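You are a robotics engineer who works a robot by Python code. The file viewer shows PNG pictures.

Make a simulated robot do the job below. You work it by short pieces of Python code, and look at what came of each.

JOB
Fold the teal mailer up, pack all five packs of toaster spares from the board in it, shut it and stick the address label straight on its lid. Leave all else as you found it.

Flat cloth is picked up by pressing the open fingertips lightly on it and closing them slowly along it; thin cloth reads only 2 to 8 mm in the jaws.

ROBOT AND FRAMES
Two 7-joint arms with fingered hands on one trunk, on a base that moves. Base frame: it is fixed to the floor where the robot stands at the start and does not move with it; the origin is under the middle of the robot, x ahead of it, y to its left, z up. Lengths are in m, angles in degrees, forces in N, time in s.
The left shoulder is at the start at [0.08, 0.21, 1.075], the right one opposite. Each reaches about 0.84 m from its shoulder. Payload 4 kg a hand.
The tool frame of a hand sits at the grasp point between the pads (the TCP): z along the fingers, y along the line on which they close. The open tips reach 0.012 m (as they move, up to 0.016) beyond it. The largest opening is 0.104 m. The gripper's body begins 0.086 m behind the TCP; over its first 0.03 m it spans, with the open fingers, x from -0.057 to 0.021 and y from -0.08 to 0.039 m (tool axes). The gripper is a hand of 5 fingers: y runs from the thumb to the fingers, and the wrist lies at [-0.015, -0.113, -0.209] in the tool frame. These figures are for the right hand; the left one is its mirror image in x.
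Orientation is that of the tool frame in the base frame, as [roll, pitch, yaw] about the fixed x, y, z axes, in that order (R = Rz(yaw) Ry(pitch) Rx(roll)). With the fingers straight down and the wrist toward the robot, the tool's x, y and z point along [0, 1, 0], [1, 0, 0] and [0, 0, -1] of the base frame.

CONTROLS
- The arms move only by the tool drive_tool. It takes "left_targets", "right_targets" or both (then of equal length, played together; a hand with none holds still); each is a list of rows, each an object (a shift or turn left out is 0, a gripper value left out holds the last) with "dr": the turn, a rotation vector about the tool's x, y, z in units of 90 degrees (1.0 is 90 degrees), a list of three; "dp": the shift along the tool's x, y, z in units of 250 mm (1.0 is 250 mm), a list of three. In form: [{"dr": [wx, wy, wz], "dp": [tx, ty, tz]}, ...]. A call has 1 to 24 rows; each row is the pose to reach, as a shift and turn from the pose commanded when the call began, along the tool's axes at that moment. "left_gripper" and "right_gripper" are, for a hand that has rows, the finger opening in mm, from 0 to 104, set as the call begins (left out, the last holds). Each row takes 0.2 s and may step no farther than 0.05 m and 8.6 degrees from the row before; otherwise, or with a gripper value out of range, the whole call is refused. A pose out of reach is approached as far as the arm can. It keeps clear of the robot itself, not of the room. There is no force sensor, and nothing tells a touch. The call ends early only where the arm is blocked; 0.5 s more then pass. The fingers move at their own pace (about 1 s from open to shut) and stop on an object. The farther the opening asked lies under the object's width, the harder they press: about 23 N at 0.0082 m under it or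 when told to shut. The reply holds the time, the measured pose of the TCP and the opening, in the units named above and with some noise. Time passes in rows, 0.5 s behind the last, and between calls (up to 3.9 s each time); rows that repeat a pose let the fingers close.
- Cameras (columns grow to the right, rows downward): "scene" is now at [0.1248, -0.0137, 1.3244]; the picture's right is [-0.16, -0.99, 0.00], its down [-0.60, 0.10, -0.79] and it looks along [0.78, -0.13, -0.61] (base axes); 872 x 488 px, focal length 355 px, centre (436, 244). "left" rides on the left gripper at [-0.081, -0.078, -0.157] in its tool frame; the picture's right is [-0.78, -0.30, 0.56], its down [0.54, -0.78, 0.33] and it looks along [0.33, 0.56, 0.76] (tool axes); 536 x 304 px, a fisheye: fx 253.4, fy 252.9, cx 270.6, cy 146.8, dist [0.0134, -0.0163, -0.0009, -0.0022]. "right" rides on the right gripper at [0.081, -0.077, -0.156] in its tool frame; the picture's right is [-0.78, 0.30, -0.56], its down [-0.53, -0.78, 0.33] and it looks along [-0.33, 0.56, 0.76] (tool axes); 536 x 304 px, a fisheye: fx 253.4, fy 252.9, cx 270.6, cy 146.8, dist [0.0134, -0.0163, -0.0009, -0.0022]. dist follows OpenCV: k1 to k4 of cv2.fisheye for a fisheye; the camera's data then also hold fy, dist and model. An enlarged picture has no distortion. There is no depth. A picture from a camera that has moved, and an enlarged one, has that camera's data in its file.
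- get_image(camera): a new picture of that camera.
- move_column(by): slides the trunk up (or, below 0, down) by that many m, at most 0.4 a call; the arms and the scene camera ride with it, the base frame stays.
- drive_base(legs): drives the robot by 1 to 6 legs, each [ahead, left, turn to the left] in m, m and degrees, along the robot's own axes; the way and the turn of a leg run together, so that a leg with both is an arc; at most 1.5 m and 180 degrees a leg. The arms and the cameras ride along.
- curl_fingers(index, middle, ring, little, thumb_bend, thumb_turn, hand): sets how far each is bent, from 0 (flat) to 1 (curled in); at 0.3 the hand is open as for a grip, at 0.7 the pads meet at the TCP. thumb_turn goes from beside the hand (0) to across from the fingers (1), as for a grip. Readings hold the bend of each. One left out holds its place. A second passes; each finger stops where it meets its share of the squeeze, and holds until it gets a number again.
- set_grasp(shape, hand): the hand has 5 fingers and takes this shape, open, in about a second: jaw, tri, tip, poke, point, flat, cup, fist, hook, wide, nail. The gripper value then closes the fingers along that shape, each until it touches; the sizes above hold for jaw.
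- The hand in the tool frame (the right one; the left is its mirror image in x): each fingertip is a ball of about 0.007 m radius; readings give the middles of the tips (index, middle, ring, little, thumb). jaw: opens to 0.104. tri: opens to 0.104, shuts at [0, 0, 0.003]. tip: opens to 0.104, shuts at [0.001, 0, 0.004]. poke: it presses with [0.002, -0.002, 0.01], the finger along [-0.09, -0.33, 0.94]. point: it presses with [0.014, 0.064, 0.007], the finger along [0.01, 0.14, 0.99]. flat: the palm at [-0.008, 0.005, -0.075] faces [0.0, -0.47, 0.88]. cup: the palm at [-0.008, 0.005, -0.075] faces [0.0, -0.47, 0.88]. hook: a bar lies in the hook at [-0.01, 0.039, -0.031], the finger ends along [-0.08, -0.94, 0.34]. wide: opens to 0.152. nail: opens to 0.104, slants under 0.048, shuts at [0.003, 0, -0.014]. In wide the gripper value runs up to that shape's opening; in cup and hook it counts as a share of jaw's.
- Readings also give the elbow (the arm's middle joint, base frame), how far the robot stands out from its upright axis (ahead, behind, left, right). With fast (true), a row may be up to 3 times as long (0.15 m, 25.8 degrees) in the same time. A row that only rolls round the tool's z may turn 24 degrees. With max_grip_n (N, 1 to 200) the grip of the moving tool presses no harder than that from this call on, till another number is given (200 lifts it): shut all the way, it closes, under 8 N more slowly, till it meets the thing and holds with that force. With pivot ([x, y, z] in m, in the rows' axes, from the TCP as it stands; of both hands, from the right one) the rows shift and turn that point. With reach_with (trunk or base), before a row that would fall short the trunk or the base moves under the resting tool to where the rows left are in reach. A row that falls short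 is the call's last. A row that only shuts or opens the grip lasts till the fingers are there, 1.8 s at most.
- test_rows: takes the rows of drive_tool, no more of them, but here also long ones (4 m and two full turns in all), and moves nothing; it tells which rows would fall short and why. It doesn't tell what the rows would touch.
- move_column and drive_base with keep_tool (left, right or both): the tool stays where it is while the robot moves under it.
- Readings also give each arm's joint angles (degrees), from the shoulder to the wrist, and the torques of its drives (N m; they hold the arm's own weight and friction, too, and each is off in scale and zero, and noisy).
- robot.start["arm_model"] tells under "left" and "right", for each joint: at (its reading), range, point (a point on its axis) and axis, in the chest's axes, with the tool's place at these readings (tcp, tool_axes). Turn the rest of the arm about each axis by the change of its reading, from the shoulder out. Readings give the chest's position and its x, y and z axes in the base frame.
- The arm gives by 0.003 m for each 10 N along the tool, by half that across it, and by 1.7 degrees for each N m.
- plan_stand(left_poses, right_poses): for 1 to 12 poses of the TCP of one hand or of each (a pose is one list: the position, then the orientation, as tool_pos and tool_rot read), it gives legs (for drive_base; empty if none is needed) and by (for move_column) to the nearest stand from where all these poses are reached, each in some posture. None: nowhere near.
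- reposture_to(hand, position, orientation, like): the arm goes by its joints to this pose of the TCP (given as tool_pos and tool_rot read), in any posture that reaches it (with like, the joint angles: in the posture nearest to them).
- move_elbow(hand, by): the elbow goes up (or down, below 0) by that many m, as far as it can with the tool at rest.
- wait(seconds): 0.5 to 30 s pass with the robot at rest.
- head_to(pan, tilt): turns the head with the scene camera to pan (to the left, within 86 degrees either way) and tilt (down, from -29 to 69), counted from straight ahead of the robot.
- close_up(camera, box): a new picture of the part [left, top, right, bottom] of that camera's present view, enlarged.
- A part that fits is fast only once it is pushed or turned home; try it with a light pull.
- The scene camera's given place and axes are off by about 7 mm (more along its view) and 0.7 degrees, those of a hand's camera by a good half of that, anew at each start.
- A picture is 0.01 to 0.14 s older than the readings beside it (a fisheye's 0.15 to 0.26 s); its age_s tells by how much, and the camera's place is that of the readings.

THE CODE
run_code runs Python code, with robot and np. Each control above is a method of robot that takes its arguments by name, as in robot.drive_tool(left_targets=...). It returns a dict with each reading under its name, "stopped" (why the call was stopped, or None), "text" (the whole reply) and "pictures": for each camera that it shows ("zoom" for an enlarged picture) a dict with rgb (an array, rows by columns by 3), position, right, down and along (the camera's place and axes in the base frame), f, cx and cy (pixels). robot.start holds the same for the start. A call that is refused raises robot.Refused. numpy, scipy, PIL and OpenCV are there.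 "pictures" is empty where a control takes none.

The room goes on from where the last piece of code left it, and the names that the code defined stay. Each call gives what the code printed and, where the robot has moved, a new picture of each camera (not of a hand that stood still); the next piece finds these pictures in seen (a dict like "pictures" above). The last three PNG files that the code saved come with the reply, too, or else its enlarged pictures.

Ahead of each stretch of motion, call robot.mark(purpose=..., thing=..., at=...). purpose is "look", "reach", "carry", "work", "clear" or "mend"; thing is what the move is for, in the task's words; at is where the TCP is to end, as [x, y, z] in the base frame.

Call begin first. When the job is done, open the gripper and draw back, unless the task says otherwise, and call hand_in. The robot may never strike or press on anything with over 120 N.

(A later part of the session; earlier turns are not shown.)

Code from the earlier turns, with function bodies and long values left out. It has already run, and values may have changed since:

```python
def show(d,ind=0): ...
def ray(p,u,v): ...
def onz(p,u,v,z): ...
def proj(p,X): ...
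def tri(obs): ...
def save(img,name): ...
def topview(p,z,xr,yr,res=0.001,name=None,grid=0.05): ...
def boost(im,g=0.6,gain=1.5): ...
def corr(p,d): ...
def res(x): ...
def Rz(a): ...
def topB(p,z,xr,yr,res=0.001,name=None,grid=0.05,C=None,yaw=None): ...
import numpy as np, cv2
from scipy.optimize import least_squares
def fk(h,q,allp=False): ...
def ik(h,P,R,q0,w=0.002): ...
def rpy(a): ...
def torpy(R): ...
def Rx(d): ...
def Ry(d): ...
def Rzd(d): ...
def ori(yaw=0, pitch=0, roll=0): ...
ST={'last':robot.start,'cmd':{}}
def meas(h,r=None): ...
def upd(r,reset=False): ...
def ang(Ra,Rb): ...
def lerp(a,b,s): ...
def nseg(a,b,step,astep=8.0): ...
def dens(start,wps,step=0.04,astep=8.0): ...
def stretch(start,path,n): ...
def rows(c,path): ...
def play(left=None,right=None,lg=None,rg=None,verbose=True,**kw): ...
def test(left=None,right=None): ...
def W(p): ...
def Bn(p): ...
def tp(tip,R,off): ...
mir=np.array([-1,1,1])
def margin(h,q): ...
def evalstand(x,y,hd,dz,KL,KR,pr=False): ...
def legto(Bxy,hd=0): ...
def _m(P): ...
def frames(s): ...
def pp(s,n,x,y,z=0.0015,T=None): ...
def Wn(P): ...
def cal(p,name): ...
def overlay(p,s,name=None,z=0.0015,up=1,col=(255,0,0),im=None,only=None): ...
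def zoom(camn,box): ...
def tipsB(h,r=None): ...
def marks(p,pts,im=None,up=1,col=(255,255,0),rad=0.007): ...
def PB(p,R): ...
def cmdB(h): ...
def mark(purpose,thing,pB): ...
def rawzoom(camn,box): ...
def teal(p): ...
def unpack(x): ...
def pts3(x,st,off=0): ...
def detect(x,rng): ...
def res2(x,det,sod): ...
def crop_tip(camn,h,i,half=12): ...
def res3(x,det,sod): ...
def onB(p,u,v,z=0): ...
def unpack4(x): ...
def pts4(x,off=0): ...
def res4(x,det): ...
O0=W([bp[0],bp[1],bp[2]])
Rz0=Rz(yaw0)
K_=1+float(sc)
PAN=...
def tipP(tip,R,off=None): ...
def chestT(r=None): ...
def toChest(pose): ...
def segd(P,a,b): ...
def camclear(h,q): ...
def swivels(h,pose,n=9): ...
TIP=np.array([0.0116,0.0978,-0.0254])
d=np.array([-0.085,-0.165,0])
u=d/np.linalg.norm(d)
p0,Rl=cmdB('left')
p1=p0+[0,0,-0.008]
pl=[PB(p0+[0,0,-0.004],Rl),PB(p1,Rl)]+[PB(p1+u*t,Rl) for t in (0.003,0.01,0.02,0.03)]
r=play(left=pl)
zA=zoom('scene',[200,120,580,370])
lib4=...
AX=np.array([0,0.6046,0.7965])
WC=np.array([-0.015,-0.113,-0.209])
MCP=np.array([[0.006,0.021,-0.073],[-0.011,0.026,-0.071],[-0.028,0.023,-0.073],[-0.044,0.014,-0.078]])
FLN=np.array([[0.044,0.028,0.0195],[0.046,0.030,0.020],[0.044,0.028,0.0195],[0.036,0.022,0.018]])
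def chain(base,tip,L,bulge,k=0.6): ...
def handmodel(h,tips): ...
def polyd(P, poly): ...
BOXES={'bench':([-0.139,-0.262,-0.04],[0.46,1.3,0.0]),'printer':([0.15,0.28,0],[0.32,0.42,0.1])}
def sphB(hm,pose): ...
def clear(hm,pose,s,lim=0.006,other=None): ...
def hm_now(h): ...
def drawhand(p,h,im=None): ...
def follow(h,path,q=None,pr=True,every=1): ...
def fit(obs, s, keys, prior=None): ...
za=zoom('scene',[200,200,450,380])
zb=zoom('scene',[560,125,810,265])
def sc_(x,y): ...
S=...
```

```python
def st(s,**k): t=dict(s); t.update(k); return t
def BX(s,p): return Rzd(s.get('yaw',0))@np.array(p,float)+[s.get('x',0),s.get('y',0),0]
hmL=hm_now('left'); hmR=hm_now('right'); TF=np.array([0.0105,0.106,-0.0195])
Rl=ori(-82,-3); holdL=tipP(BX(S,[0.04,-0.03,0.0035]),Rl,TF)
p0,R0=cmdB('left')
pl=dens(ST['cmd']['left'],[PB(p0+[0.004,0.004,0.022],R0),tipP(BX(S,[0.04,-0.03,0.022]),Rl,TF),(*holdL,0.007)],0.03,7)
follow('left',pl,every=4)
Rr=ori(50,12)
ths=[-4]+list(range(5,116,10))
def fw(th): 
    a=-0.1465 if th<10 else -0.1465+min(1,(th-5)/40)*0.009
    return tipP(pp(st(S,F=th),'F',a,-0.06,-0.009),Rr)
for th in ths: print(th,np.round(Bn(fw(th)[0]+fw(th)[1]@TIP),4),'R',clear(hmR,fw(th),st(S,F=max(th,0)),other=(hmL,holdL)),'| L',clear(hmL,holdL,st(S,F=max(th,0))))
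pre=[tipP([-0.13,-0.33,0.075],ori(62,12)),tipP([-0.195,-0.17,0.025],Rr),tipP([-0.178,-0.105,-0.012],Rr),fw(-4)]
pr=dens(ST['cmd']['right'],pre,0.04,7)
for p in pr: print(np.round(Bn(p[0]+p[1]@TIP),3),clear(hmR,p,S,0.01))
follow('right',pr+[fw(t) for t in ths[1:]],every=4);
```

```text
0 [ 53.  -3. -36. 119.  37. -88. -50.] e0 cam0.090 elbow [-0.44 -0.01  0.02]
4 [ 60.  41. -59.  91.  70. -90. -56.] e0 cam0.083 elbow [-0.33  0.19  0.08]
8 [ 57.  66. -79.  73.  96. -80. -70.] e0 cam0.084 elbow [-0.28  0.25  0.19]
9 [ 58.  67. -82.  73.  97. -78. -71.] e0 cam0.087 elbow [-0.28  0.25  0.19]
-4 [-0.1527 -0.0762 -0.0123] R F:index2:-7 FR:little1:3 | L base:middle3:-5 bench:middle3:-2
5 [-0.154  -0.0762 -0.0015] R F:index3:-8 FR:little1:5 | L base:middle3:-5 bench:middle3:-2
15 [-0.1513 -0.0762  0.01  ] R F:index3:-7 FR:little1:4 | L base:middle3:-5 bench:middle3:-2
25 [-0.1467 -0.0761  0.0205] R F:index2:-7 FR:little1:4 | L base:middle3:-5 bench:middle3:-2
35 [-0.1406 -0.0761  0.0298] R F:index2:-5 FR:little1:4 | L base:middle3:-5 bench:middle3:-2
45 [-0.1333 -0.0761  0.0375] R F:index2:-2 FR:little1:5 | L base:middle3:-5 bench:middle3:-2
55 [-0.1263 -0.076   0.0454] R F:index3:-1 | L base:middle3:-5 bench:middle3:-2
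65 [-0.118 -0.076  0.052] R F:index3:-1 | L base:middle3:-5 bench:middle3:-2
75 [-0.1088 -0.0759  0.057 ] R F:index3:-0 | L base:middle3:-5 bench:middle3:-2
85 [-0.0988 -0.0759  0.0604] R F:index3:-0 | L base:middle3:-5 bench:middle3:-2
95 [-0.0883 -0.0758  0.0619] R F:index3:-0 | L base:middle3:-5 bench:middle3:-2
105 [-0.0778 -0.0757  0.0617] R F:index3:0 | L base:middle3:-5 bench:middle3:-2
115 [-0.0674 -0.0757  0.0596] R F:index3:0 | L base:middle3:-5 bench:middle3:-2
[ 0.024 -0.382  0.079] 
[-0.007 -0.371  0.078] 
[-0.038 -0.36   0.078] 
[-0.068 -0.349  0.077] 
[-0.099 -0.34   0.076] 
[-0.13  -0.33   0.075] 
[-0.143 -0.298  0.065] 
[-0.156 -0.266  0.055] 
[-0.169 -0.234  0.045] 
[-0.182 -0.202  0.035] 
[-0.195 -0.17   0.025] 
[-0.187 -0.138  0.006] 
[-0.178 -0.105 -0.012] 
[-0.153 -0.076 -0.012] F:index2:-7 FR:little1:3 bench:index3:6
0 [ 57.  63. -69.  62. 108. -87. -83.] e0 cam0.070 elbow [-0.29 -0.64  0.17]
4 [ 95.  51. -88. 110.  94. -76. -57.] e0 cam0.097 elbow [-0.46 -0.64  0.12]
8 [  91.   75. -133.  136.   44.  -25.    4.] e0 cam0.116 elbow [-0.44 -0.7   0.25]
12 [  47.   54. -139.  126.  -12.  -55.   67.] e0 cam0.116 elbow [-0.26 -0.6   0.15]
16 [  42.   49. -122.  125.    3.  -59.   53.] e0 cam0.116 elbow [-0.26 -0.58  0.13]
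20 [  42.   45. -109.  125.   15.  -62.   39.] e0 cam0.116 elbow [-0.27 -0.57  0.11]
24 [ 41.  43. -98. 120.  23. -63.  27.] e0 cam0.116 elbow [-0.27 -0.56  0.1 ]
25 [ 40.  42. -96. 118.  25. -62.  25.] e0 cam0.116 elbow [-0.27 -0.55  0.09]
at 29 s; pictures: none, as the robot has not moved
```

```python
Rr=ori(47,17)
def fw(th): 
    a=-0.1465 if th<10 else -0.1465+min(1,(th-5)/40)*0.007
    return tipP(pp(st(S,F=th),'F',a,-0.04,-0.009),Rr)
pre=[tipP([-0.08,-0.22,0.085],ori(82,12)),tipP([-0.175,-0.10,0.045],ori(66,14)),tipP([-0.183,-0.085,-0.005],Rr),(*tipP([-0.170,-0.074,-0.013],Rr),0.02)]
pr=dens(ST['cmd']['right'],pre,0.04,7)
for p in pr: print(np.round(Bn(p[0]+p[1]@TIP),3),clear(hmR,p,S,0.012,other=(hmL,holdL)))
arc=[fw(-5)]+[fw(t) for t in (2,10,20,30,40,50,60,70,80,90)]
follow('right',pr+arc,every=3); test(pl,pr+arc[::2])
```

```text
[ 0.032 -0.364  0.081] 
[ 0.01  -0.336  0.082] 
[-0.013 -0.307  0.083] 
[-0.035 -0.278  0.083] 
[-0.058 -0.249  0.084] 
[-0.08  -0.22   0.085] 
[-0.099 -0.195  0.077] 
[-0.118 -0.171  0.069] 
[-0.137 -0.147  0.061] 
[-0.156 -0.123  0.053] 
[-0.175 -0.1    0.045] 
[-0.177 -0.094  0.028] 
[-0.18  -0.089  0.012] 
[-0.183 -0.085 -0.005] 
[-0.17  -0.074 -0.013] F:index3:7
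0 [ 52.  65. -69.  57. 109. -88. -85.] e0 cam0.068 elbow [-0.26 -0.63  0.18]
3 [ 61.  61. -79.  87. 104. -75. -66.] e0 cam0.093 elbow [-0.31 -0.65  0.16]
6 [ 66.  54. -89. 110.  88. -64. -44.] e0 cam0.111 elbow [-0.34 -0.64  0.14]
9 [  72.   42. -111.  125.   53.  -55.  -17.] e0 cam0.116 elbow [-0.37 -0.61  0.1 ]
12 [  62.   44. -139.  127.   -7.  -48.   46.] e0 cam0.116 elbow [-0.33 -0.61  0.11]
15 [  36.   46. -131.  117.  -17.  -57.   72.] e0 cam0.116 elbow [-0.24 -0.55  0.12]
18 [  35.   47. -126.  121.  -12.  -60.   67.] e0 cam0.116 elbow [-0.24 -0.55  0.12]
21 [  37.   46. -118.  123.   -4.  -61.   57.] e0 cam0.116 elbow [-0.25 -0.56  0.11]
24 [  38.   43. -109.  122.    5.  -61.   46.] e0 cam0.116 elbow [-0.26 -0.55  0.1 ]
25 [  38.   42. -106.  121.    7.  -60.   42.] e0 cam0.116 elbow [-0.27 -0.55  0.1 ]
left every row is in reach
left fingertips at the last pose, as now bent (base frame): [[0.726, -0.032, 0.77], [0.751, -0.027, 0.767], [0.763, -0.006, 0.769], [0.768, 0.024, 0.783], [0.68, -0.018, 0.794]]
right every row is in reach
right fingertips at the last pose, as now bent (base frame): [[0.643, -0.095, 0.825], [0.637, -0.206, 0.823], [0.65, -0.214, 0.828], [0.661, -0.219, 0.832], [0.621, -0.155, 0.806]]
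at 29 s; pictures: scene
```

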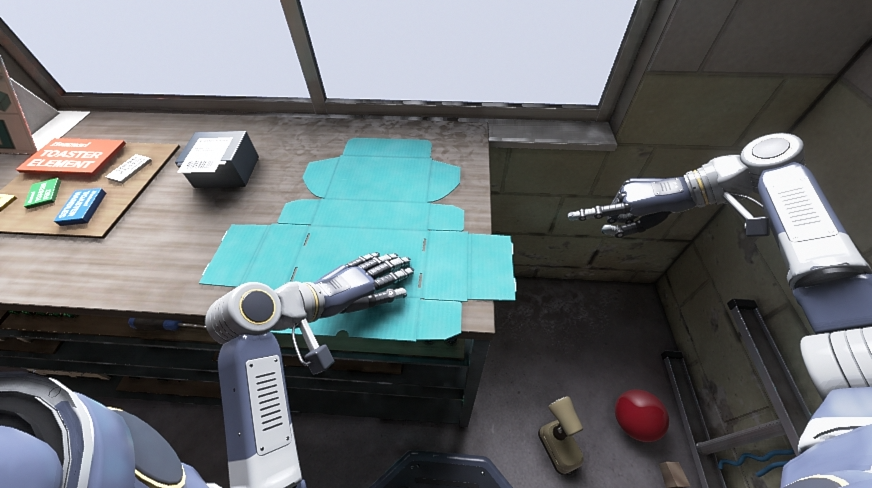

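```python
def hh(pl,pr,hl=None,hr=None):
    hl=hl or hm_now('left'); hr=hr or hm_now('right')
    pl=pl or [ST['cmd']['left']]; pr=pr or [ST['cmd']['right']]
    n=max(len(pl),len(pr)); a=stretch(ST['cmd']['left'],pl,n); b=stretch(ST['cmd']['right'],pr,n); out=[]
    for x_,y_ in zip(a,b):
        P=sphB(hl,x_);Q=sphB(hr,y_); out.append((np.linalg.norm(P[:,None]-Q[None],axis=2)-hl[1][:,None]-hr[1][None]).min())
    return round(min(out),3)
print(hh(pl,pr)); assert hh(pl,pr)>0.02
mark('reach','teal mailer front wall',Bn(pr[-1][0]))
r=play(left=pl,right=pr); print(tipsB('left')[:3],tipsB('right')[0])
mark('work','teal mailer front wall',Bn(arc[-1][0]))
r=play(right=arc); print(tipsB('right')[0],r['right_fingertips'][0])
zA=zoom('scene',[200,150,560,380]); overlay(zA,st(S,F=90),'o1.png')
```

```text
0.143
left err mm (bench axes) [-1.  -0.2  0.6] deg 0.6 gap 0.0 q [45.1, 45.2, -41.8, 74.2, 65.1, -101.5, -74.5]
right err mm (bench axes) [-0.2  1.1 -1.9] deg 0.3 gap 0.0514 q [57.5, 38.1, -142.2, 120.2, -22.0, -52.6, 59.4]
[[ 0.0082 -0.0387  0.0114]
 [ 0.0322 -0.048   0.0075]
 [ 0.0516 -0.0338  0.0104]] [-0.1697 -0.0739 -0.0136]
right err mm (bench axes) [-3.3  2.3 -0.5] deg 0.8 gap 0.047 q [40.5, 37.4, -106.6, 121.6, 6.3, -60.2, 37.3]
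[-0.1016 -0.0546  0.057 ] [0.0131, 0.0925, -0.0207]
at 36 s; pictures: scene, right, left, o1.png
```

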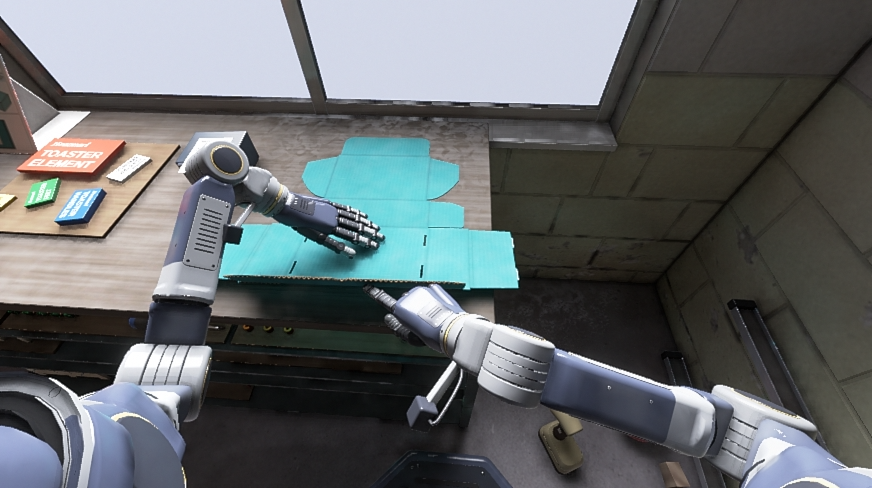

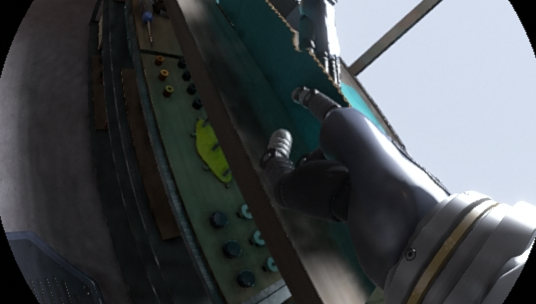

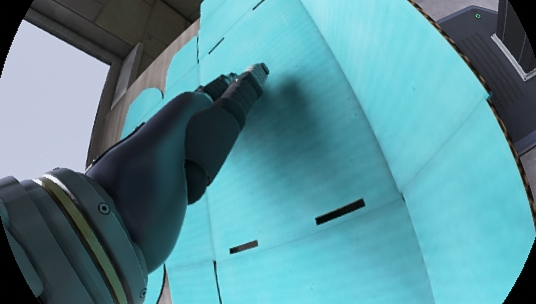

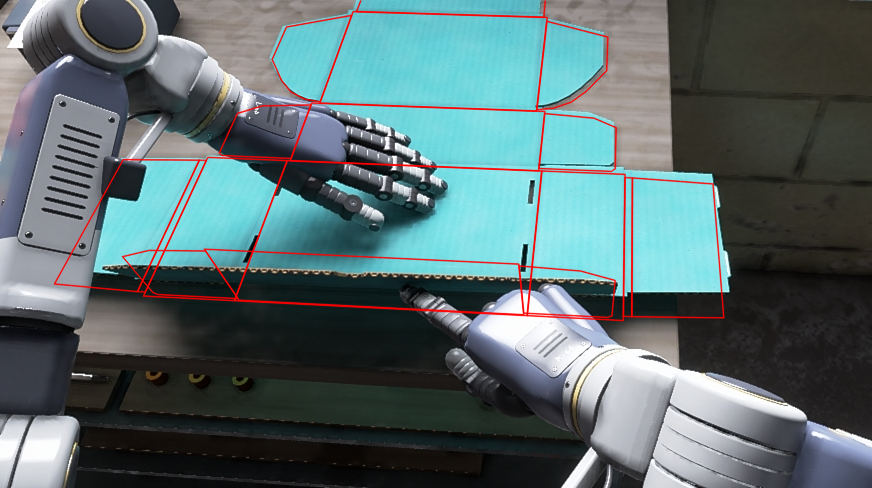

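```python
print(r['left_fingertips'],tipsB('left'),Bn(meas('left')[0])-cmdB('left')[0],r['left_joint torques'],r['right_joint torques'])
zB=zoom('scene',[380,215,540,305]); zC=zoom('left',[250,0,536,304]); zD=zoom('right',[150,0,420,250])
```

```text
[[-0.0117, 0.0965, -0.0233], [0.0119, 0.1069, -0.021], [0.0316, 0.0973, -0.0243], [0.0546, 0.0759, -0.036], [-0.0406, 0.0568, -0.0468]] [[ 0.0132 -0.0392  0.0168]
 [ 0.0381 -0.0457  0.0145]
 [ 0.056  -0.0332  0.0181]
 [ 0.0753 -0.0086  0.0304]
 [-0.0218 -0.0051  0.0408]] [ 0.0019 -0.001   0.0057] [1.36, 6.45, -0.66, 3.38, -1.27, -2.02, -0.21] [1.45, 6.39, 6.17, 3.4, -2.02, 0.91, 0.52]
at 36 s; pictures: 093_zoom.png, 094_zoom.png, 095_zoom.png
```

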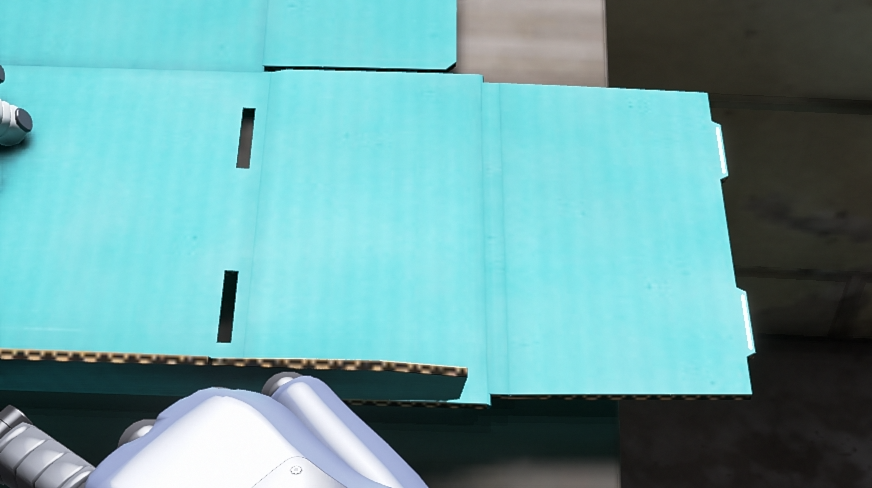

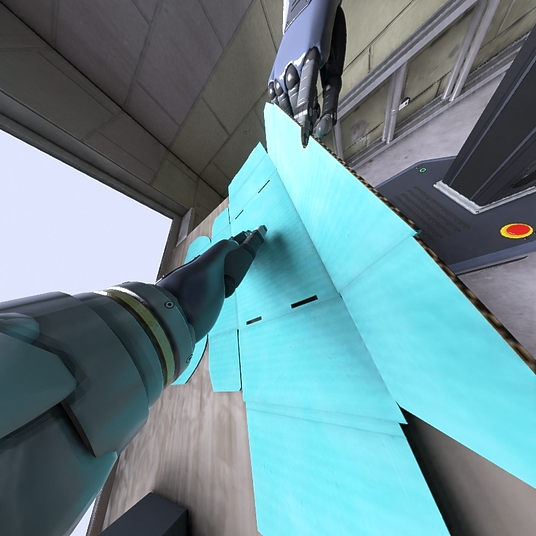

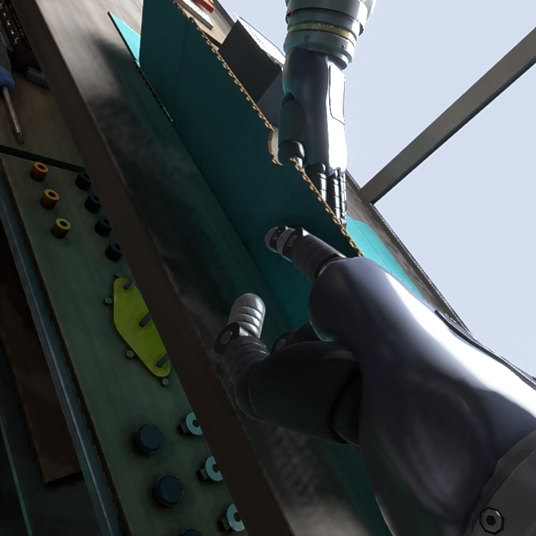

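```python
def ob(p,n,x,y,f,u,v): return (p,n,x*K_,y*K_,f*0.0015,u,v)
o=[ob(zB,'R2',0.0712,-0.2865,1,708,93),ob(zB,'R2',-0.0712,-0.2865,1,751,394),ob(zB,'R',0.0785,-0.204,1,482,75),ob(zB,'R',-0.0785,-0.204,1,489,404),
 ob(zB,'base',0.041,-0.118,1,245.5,138),ob(zB,'base',-0.041,-0.118,1,228,306),ob(zB,'F',-0.1555,-0.1215,1,210,355),ob(zB,'FR',-0.139,-0.1945,1,467,368),
 ob(zC,'base',0.041,0.118,1,254,320),ob(zC,'base',-0.041,0.118,1,304,302),ob(zC,'F',-0.1555,0.1215,1,413,237),ob(zC,'L',-0.0785,0.204,1,407,423),ob(zC,'L',0.0785,0.204,1,244,402),
 ob(zD,'L2',-0.0712,0.2865,-1,108,13)]
S1=fit(o,st(S,F=70,ry=8,z=0.01),['x','y','z','yaw','ry','rx','F','FR'])
print(pp(S1,'base',0.0776,0,-0.0015),pp(S1,'base',-0.0776,0,-0.0015))
```

```text
{'x': -0.0052, 'y': -0.0157, 'z': 0.0133, 'yaw': 1.4058, 'ry': 8.728, 'rx': -0.5984, 'F': 57.2326, 'FR': 1.587} res [-0.2 -0.9  2.3 -1.9  0.4 -0.3  1.1 -1.1 -0.8  0.2 -1.8  1.  -4.8  5.2 -0.3  0.   0.5 -0.1  0.1 -0.9 -7.7 -3.2  2.9  1.7  1.4 -2.2 -1.7 -2.5]
[ 0.0713 -0.014   0.0016] [-0.0821 -0.0175  0.0251]
at 36 s; pictures: none, as the robot has not moved
```

```python
mark('mend','teal mailer front wall',tp([-0.158,-0.056,0.03],Rr,TIP)[0])
pr=dens(ST['cmd']['right'],[tipP([-0.125,-0.056,0.048],Rr),tipP([-0.15,-0.056,0.032],Rr)],0.012)
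r=play(right=pr); print(tipsB('right')[0],tipsB('left')[:3],r['right_joint torques'])
zB=zoom('scene',[380,215,540,335]); zC=zoom('left',[250,0,536,304]); zD=zoom('right',[150,0,420,250])
```

```text
right err mm (bench axes) [-0.3  1.9 -0.3] deg 0.2 gap 0.0507 q [49.6, 33.5, -126.8, 123.7, -10.3, -60.2, 47.1]
[-0.1465 -0.0604  0.0305] [[ 0.0093 -0.0384  0.0134]
 [ 0.0318 -0.0444  0.0081]
 [ 0.0528 -0.0341  0.0134]] [-0.44, 2.33, 1.9, 5.65, -1.1, 0.75, 0.21]
at 38 s; pictures: scene, right, 097_zoom.png, 098_zoom.png, 099_zoom.png
```

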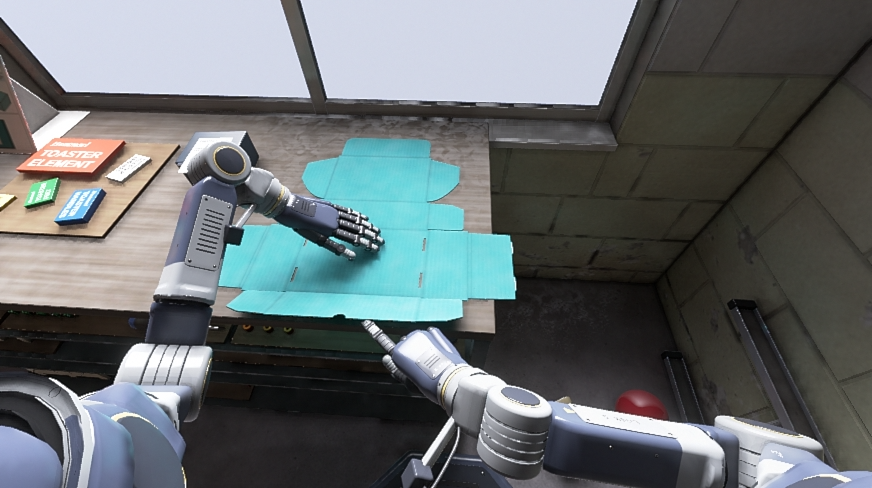

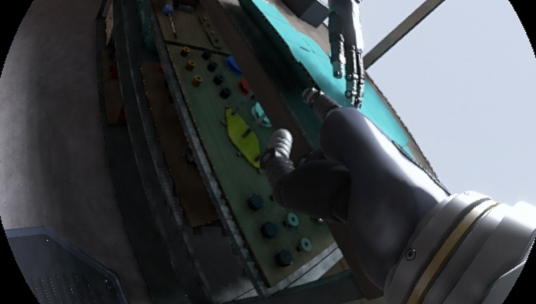

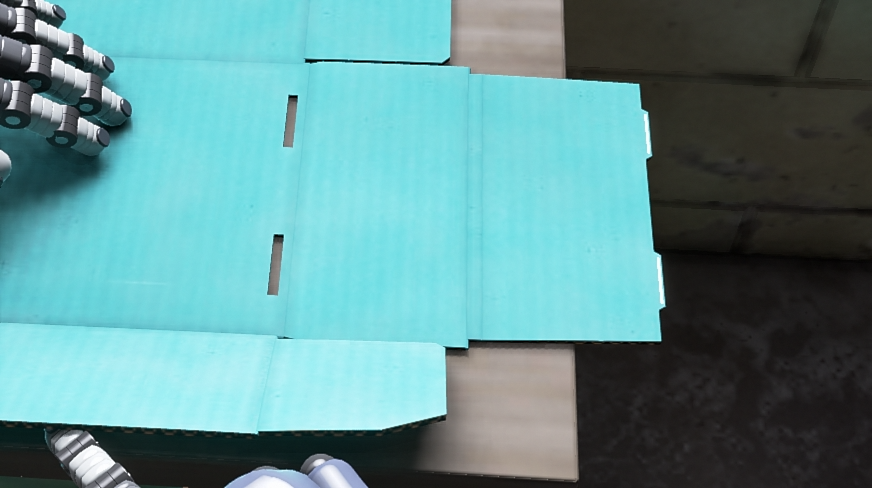

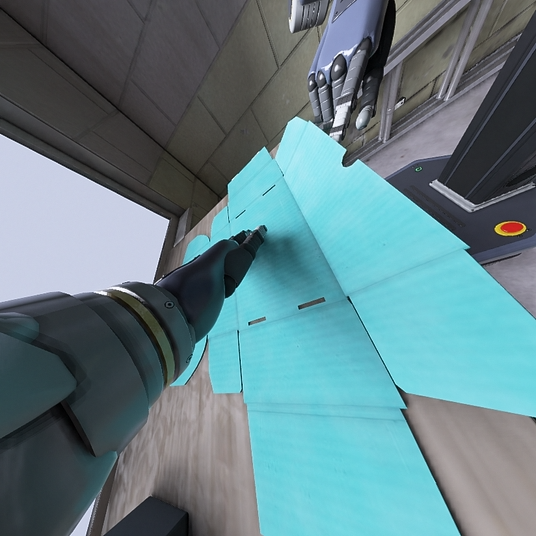

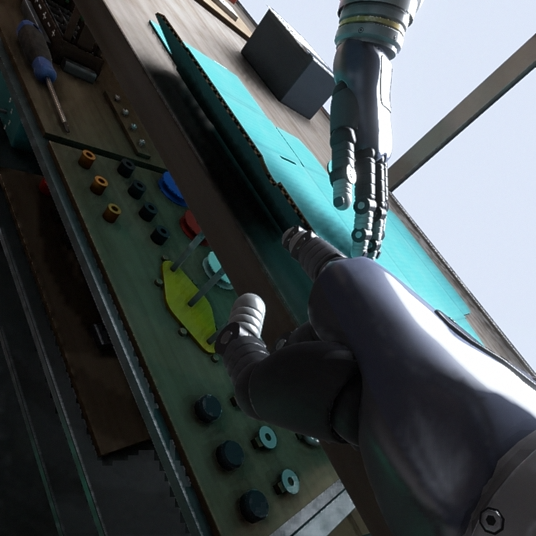

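```python
o=[ob(zB,'R2',0.0712,-0.2865,1,639,84),ob(zB,'R2',-0.0712,-0.2865,1,661,340),ob(zB,'R',0.0785,-0.204,1,469,67),ob(zB,'R',-0.0785,-0.204,1,468,347),
 ob(zB,'base',0.041,-0.118,1,290.5,121),ob(zB,'base',-0.041,-0.118,1,275.5,264),ob(zB,'F',-0.1555,-0.1215,1,258,431),ob(zB,'FR',-0.139,-0.1945,1,446,415),
 ob(zC,'base',0.041,0.118,1,257,321),ob(zC,'base',-0.041,0.118,1,312,302),ob(zC,'F',-0.1555,0.1215,1,470,248),ob(zC,'L',-0.0785,0.204,1,406,408),ob(zC,'L',0.0785,0.204,1,244,403)]
S1=fit(o,st(S,F=40),['x','y','z','yaw','ry','rx','F','FR'])
print(r['right_fingertips'][0],clear(hm_now('right'),meas('right'),S1))
```

```text
{'x': -0.0091, 'y': -0.0141, 'z': 0.0015, 'yaw': 0.683, 'ry': 0.482, 'rx': -0.3382, 'F': 32.6104, 'FR': 1.0384} res [-0.5 -0.   0.2 -0.   0.2  0.1 -0.5 -0.3 -0.7 -0.5 -0.6  0.4 -3.4  0.8  0.5  0.  -0.7 -0.6 -1.4  0.4 -2.6 -3.9  1.2 -0.8  0.5 -0.7]
[0.0048, 0.0955, -0.0248] F:index2:-1
at 38 s; pictures: none, as the robot has not moved
```

```python
S=st(S1,z=0,ry=0,rx=0,FR=0)
JAW=np.array([[0.006,0.059,0.003],[-0.011,0.059,0.004],[-0.028,0.06,0],[-0.043,0.057,-0.019],[0,-0.06,0.002]])
SHUT=np.array([[0.006,0.007,0.004],[-0.011,0.007,0.004],[-0.027,0.008,0],[-0.042,0.01,-0.012],[0,-0.008,0.003]])
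def jaw(h,g): t=SHUT+(JAW-SHUT)*g/104; return handmodel(h,t*(1 if h=='right' else mir))
Rl=ori(-85,0); hl=BX(S,[0.008,-0.01,0.009]); holdL=PB(hl,Rl)
for th in (90,110,120,130,140): print(th,clear(jaw('left',104),holdL,st(S,F=th),0.012))
p0,R0=cmdB('left'); print(p0)
pl=dens(ST['cmd']['left'],[PB(p0+[0,0,0.02],R0),PB(hl+[0,0,0.04],Rl)],0.02)
pr=dens(ST['cmd']['right'],[tipP([-0.16,-0.06,0.018],Rr),tipP([-0.162,-0.062,0.006],Rr)],0.012)
mark('mend','teal mailer base panel',hl)
r=play(left=pl,right=pr)
r=upd(robot.set_grasp(shape='jaw',hand='left'))
r=play(left=dens(ST['cmd']['left'],[PB(hl+[0,0,0.012],Rl),(*holdL,0.005)],0.015))
print(tipsB('left'),r['left_joint torques'],tipsB('right')[0],r['right_fingertips'][0])
zB=zoom('scene',[380,215,540,335]); zC=zoom('left',[250,0,536,304])
```

```text
90 base:middle3:-5 bench:middle3:-2
110 base:middle3:-5 bench:middle3:-2
120 base:middle3:-5 bench:middle3:-2
130 base:middle3:-5 F:thumb1:8 bench:middle3:-2
140 base:middle3:-5 F:thumb2:3 bench:middle3:-2
[ 0.0076  0.0593 -0.0104]
left err mm (bench axes) [-0.9  0.3 -1.4] deg 0.3 gap 0.0 q [36.2, 47.0, -39.7, 83.3, 68.7, -104.0, -60.5]
right err mm (bench axes) [-0.2 -0.8 -1.3] deg 0.3 gap 0.0494 q [53.8, 35.6, -135.7, 121.6, -16.9, -56.1, 54.0]
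left err mm (bench axes) [-1.8 -1.5  4.2] deg 0.7 gap 0.1027 q [37.3, 42.8, -40.9, 81.7, 66.2, -100.7, -65.3]
[[-0.0039 -0.0807  0.01  ]
 [ 0.0141 -0.0845  0.011 ]
 [ 0.0299 -0.0816  0.0138]
 [ 0.045  -0.078   0.0345]
 [-0.0078  0.0336  0.0099]] [0.99, 7.03, 1.14, 3.48, -0.37, -0.02, 0.11] [-0.1631 -0.0624  0.0042] [0.0115, 0.0958, -0.0238]
at 43 s; pictures: scene, right, left, 104_zoom.png, 105_zoom.png
```

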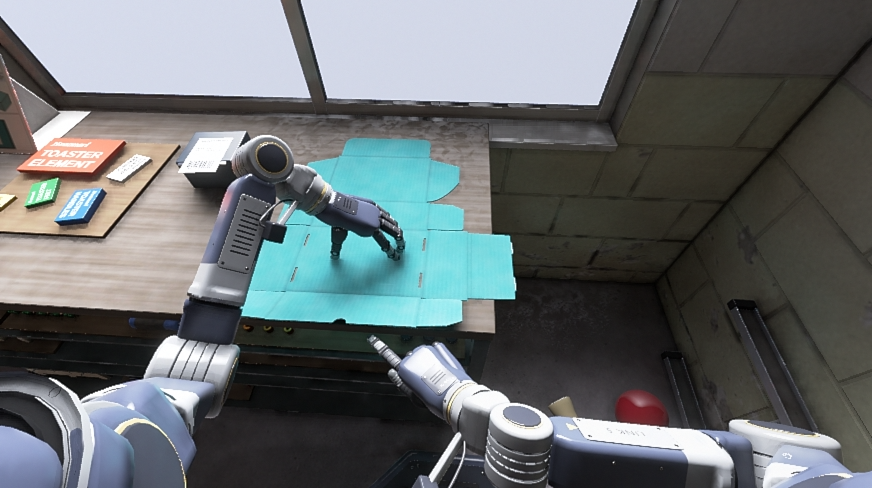

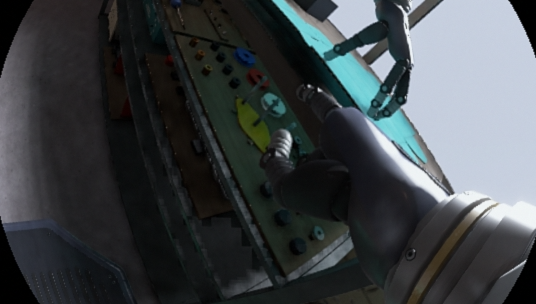

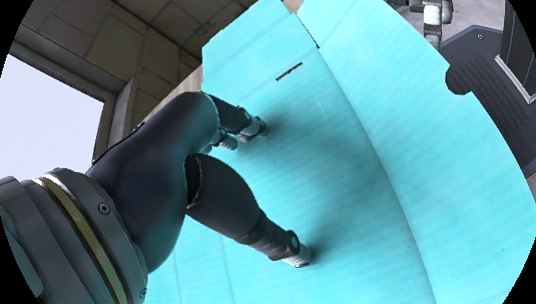

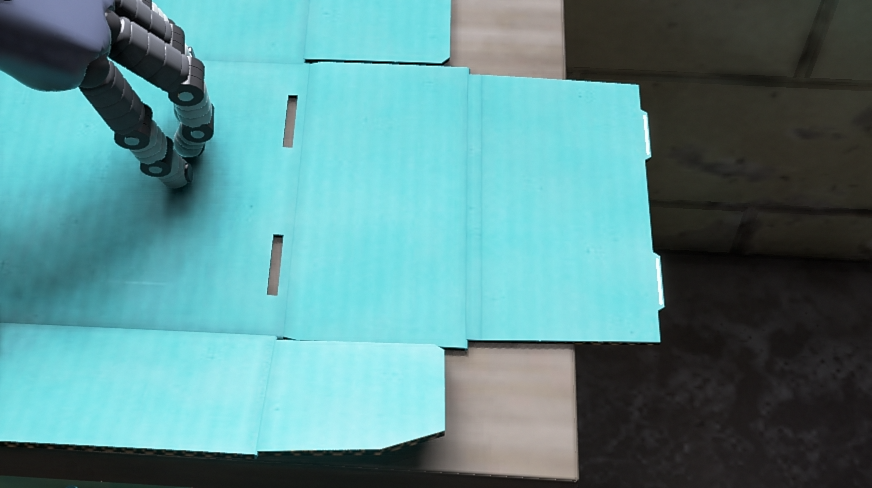

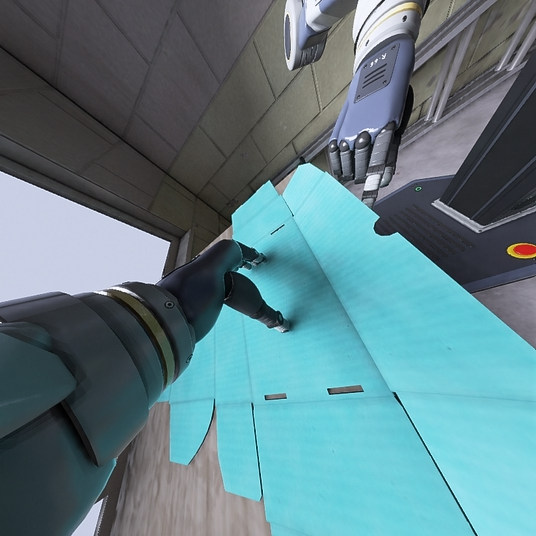

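```python
o=[ob(zB,'R2',0.0712,-0.2865,1,638,85),ob(zB,'R2',-0.0712,-0.2865,1,660,341),ob(zB,'R',0.0785,-0.204,1,468,67),ob(zB,'R',-0.0785,-0.204,1,467,348),
 ob(zB,'base',0.041,-0.118,1,290,122),ob(zB,'base',-0.041,-0.118,1,275,265),ob(zB,'F',-0.1555,-0.1215,1,257,451),ob(zB,'FR',-0.139,-0.1945,1,444,432),
 ob(zC,'base',0.041,0.118,1,275.5,396.5),ob(zC,'base',-0.041,0.118,1,346,390)]
S=fit(o,st(S,F=20),['x','y','yaw','F']); print(S)
```

```text
{'x': -0.0087, 'y': -0.0135, 'yaw': 0.9011, 'F': 27.1} res [-2.2  0.1 -1.2  0.1 -0.6  1.  -0.4 -0.1 -1.  -0.5 -0.2  0.7 -0.6 -0.4  1.9  0.7 -0.8 -2.3 -2.4 -3.5]
{'x': -0.008677923857939846, 'y': -0.013532570288294826, 'yaw': 0.9011460166590057, 'F': 27.099964880327228, 'z': 0, 'ry': 0, 'rx': 0, 'FR': 0}
at 43 s; pictures: none, as the robot has not moved
```

```python
hmR=handmodel('right',[TIP]+r['right_fingertips'][1:]); hmL=hm_now('left')
def fw(th):
    k=np.clip((th-20)/100,0,1)
    return tipP(pp(st(S,F=th),'F',-0.141,-0.04,-0.009),ori(47-14*min(1,2*k),17-17*k))
ths=list(range(22,127,8))
for th in ths[::2]+[126]: print(th,clear(hmR,fw(th),st(S,F=max(th,27)),other=(hmL,holdL)))
arc=[fw(t) for t in ths]; follow('right',arc,every=4); test(right=arc)
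mark('work','teal mailer front wall',Bn(arc[-1][0]))
r=play(right=arc); print(tipsB('right')[0],r['right_fingertips'][0],tipsB('left')[[0,1,4]],r['right_joint torques'])
zB=zoom('scene',[380,215,540,335]); zC=zoom('left',[250,0,536,304])
```

```text
22 F:index2:2
38 F:index3:-1
54 F:index3:0
70 F:index3:0
86 F:index3:0
102 F:index3:0
118 F:index3:-0
126 F:index3:-0
0 [  43.   39. -126.  121.  -11.  -59.   56.] e0 cam0.116 elbow [-0.28 -0.56  0.09]
4 [  27.   31. -104.  124.   -6.  -82.   50.] e0 cam0.116 elbow [-0.28 -0.5   0.06]
8 [  7.  28. -76. 120.   0. -93.  43.] e0 cam0.116 elbow [-0.28 -0.44  0.05]
12 [  9.  51. -81. 114.  23. -91.  55.] e0 cam0.116 elbow [-0.19 -0.47  0.12]
13 [ 11.  58. -86. 112.  29. -87.  59.] e0 cam0.116 elbow [-0.17 -0.48  0.15]
right every row is in reach
right fingertips at the last pose, as now bent (base frame): [[0.676, -0.077, 0.817], [0.645, -0.178, 0.85], [0.657, -0.187, 0.856], [0.667, -0.193, 0.86], [0.639, -0.13, 0.82]]
right err mm (bench axes) [-3.5  1.7  0.4] deg 1.0 gap 0.0504 q [-1.4, 31.5, -58.8, 113.5, 9.0, -96.4, 33.6]
[-0.0604 -0.053   0.0588] [0.0102, 0.0967, -0.026] [[-0.0016 -0.0808  0.0102]
 [ 0.0156 -0.0833  0.011 ]
 [-0.0067  0.0345  0.0111]] [1.99, 8.27, 2.17, 3.5, -1.36, 0.14, 0.37]
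at 46 s; pictures: scene, right, 109_zoom.png, 110_zoom.png
```

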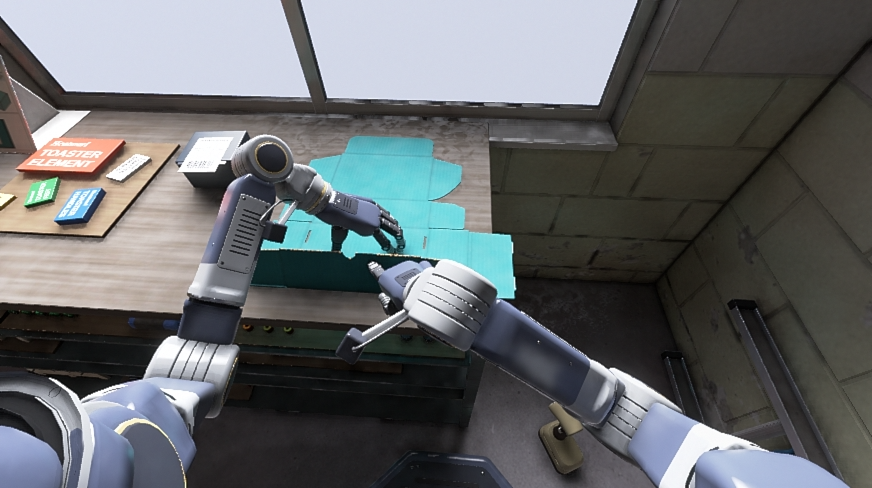

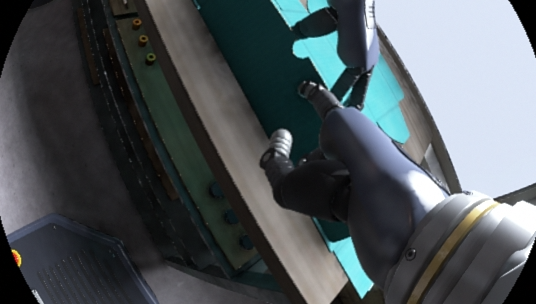

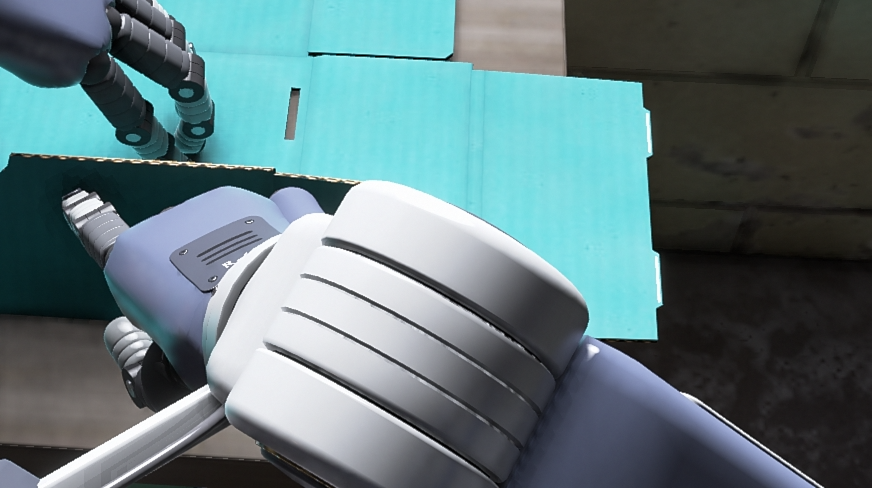

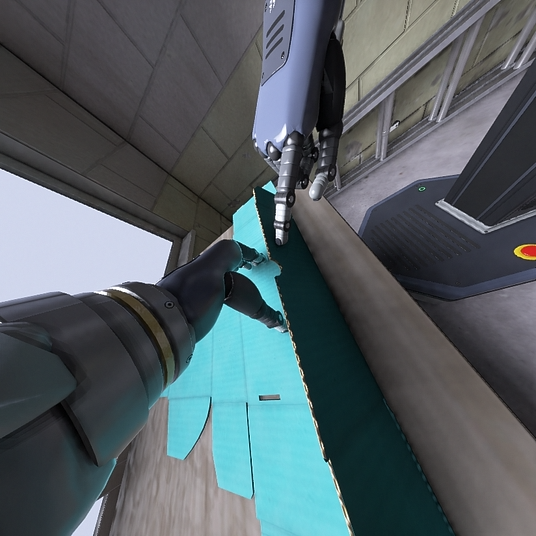

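```python
o=[ob(zB,'R2',0.0712,-0.2865,1,641,83),ob(zB,'R2',-0.0712,-0.2865,1,657,338),ob(zB,'R',0.0785,-0.204,1,471,64),
 ob(zB,'base',0.041,-0.118,1,292.5,114),ob(zB,'F',-0.1555,-0.1215,1,275,167),
 ob(zC,'base',0.041,0.118,1,270,397.5),ob(zC,'F',-0.1555,0.1215,1,324,461)]
S2=fit(o,st(S,F=118),['x','y','yaw','F'])
```

```text
{'x': -0.0004, 'y': -0.013, 'yaw': -0.6076, 'F': 116.2894} res [-1.7 -0.4 -2.9  0.1  0.2 -1.8 -1.  -2.3 -2.6  4.8 -0.9  0.2 -0.4 -6. ]
at 46 s; pictures: none, as the robot has not moved
```

```python
S=S2; Rr=cmdB('right')[1]
pr=dens(ST['cmd']['right'],[tipP([-0.07,-0.053,0.061],Rr),tipP([-0.095,-0.053,0.062],Rr),tipP([-0.118,-0.056,0.062],Rr)],0.015)
mark('clear','teal mailer front wall',Bn(pr[-1][0]))
r=play(right=pr)
zB=zoom('scene',[250,215,540,335]); zC=zoom('left',[250,0,536,304]); zD=zoom('right',[150,0,420,250])
```

```text
right err mm (bench axes) [-0.9 -0.7 -1.2] deg 0.1 gap 0.0472 q [-3.9, 26.9, -64.8, 121.4, 1.7, -103.1, 40.0]
at 47 s; pictures: scene, right, 113_zoom.png, 114_zoom.png, 115_zoom.png
```

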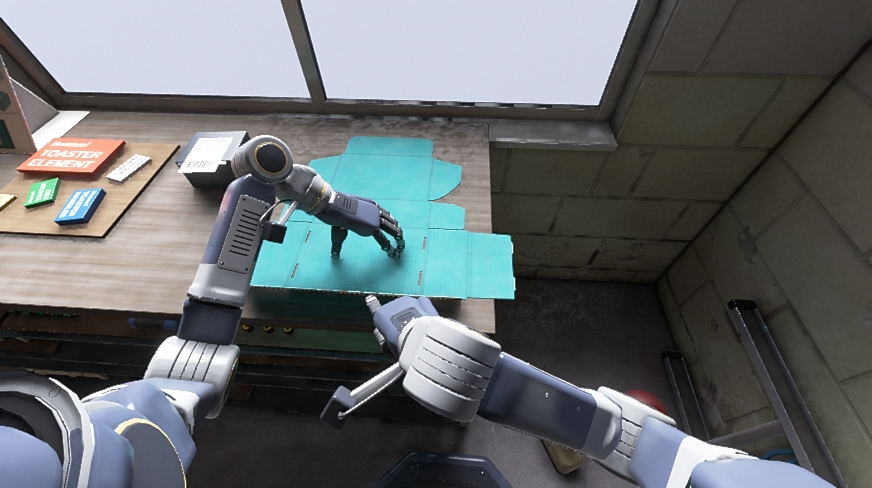

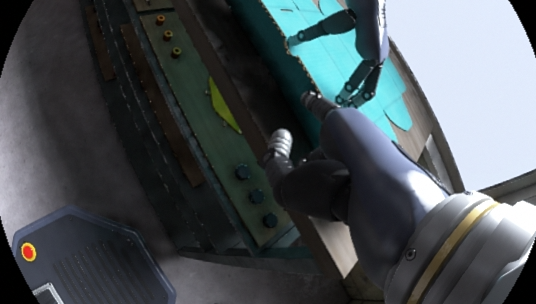

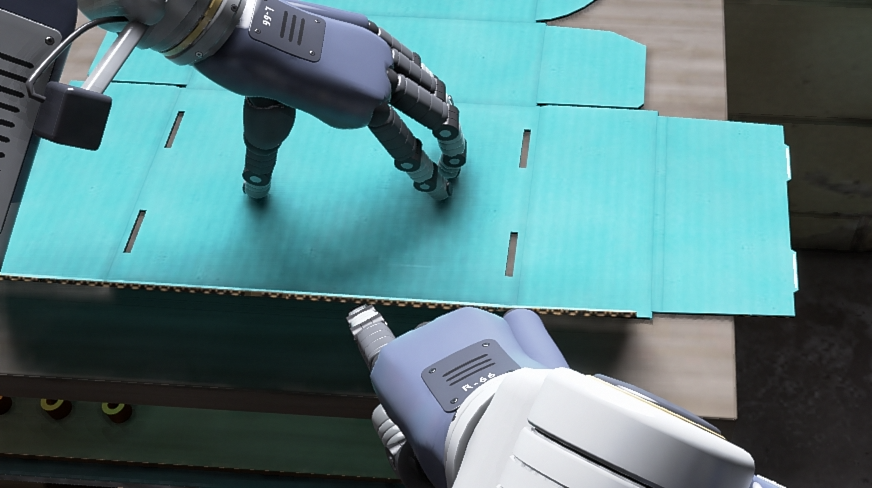

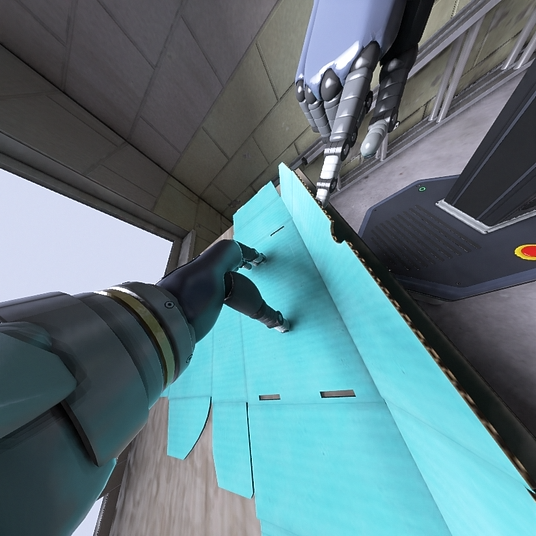

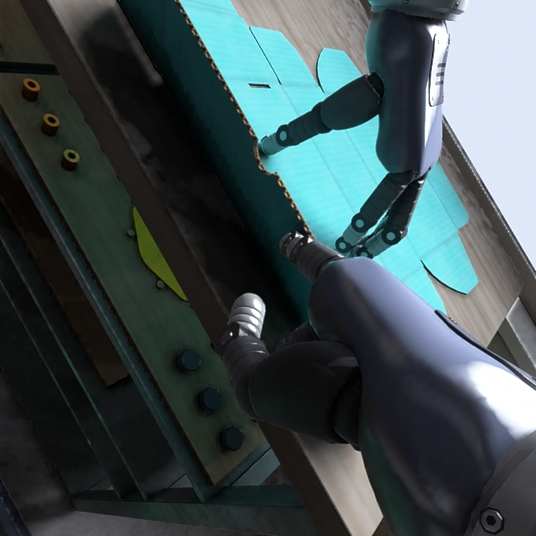

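```python
o=[ob(zB,'R2',0.0712,-0.2865,1,783,125),ob(zB,'R2',-0.0712,-0.2865,1,795,315),ob(zB,'R',0.0785,-0.204,1,658,112),
 ob(zB,'base',0.041,-0.118,1,525,148),ob(zB,'base',-0.041,-0.118,1,511.5,254),ob(zB,'base',0.041,0.118,1,175,129),ob(zB,'base',-0.041,0.118,1,134.5,231),ob(zB,'FR',-0.139,-0.1945,1,637,312),
 ob(zC,'base',0.041,0.118,1,270,397.5),ob(zC,'base',-0.041,0.118,1,338,394),ob(zC,'F',-0.1555,0.1215,1,527,488)]
S=fit(o,st(S,F=75),['x','y','yaw','F'])
print(r['right_fingertips'][0],tipsB('right')[0],clear(hm_now('right'),meas('right'),S),r['right_joint torques'])
```

```text
{'x': -0.0011, 'y': -0.0137, 'yaw': -0.6636, 'F': 63.9984} res [-0.5  1.9 -1.7  1.2  0.2 -0.3  0.2  0.2 -0.2  0.   0.  -0.7  0.5 -0.8 -0.3 -3.1 -0.5 -0.7 -1.2 -0.1  1.2 -1.2]
[0.0067, 0.0933, -0.0215] [-0.12   -0.0632  0.0567] F:index3:3 [-0.19, 7.0, 1.95, 3.55, -0.55, 0.47, 0.19]
at 47 s; pictures: none, as the robot has not moved
```

```python
pr=dens(ST['cmd']['right'],[tipP([-0.14,-0.058,0.052],Rr)],0.012)
r=play(right=pr)
zB=zoom('scene',[250,215,540,335]); zC=zoom('left',[250,0,536,304])
im=overlay(zB,S,only=['F','FL','FR'],z=0.0015); save(im,'o1.png'); overlay(zC,S,'o2.png'); print(r['right_fingertips'][0])
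```

```text
right err mm (bench axes) [-1.1 -0.5  0.7] deg 0.2 gap 0.0521 q [-3.5, 22.6, -68.7, 123.3, -3.1, -103.1, 41.0]
[0.0123, 0.0987, -0.0272]
at 48 s; pictures: scene, right, o1.png, o2.png
```

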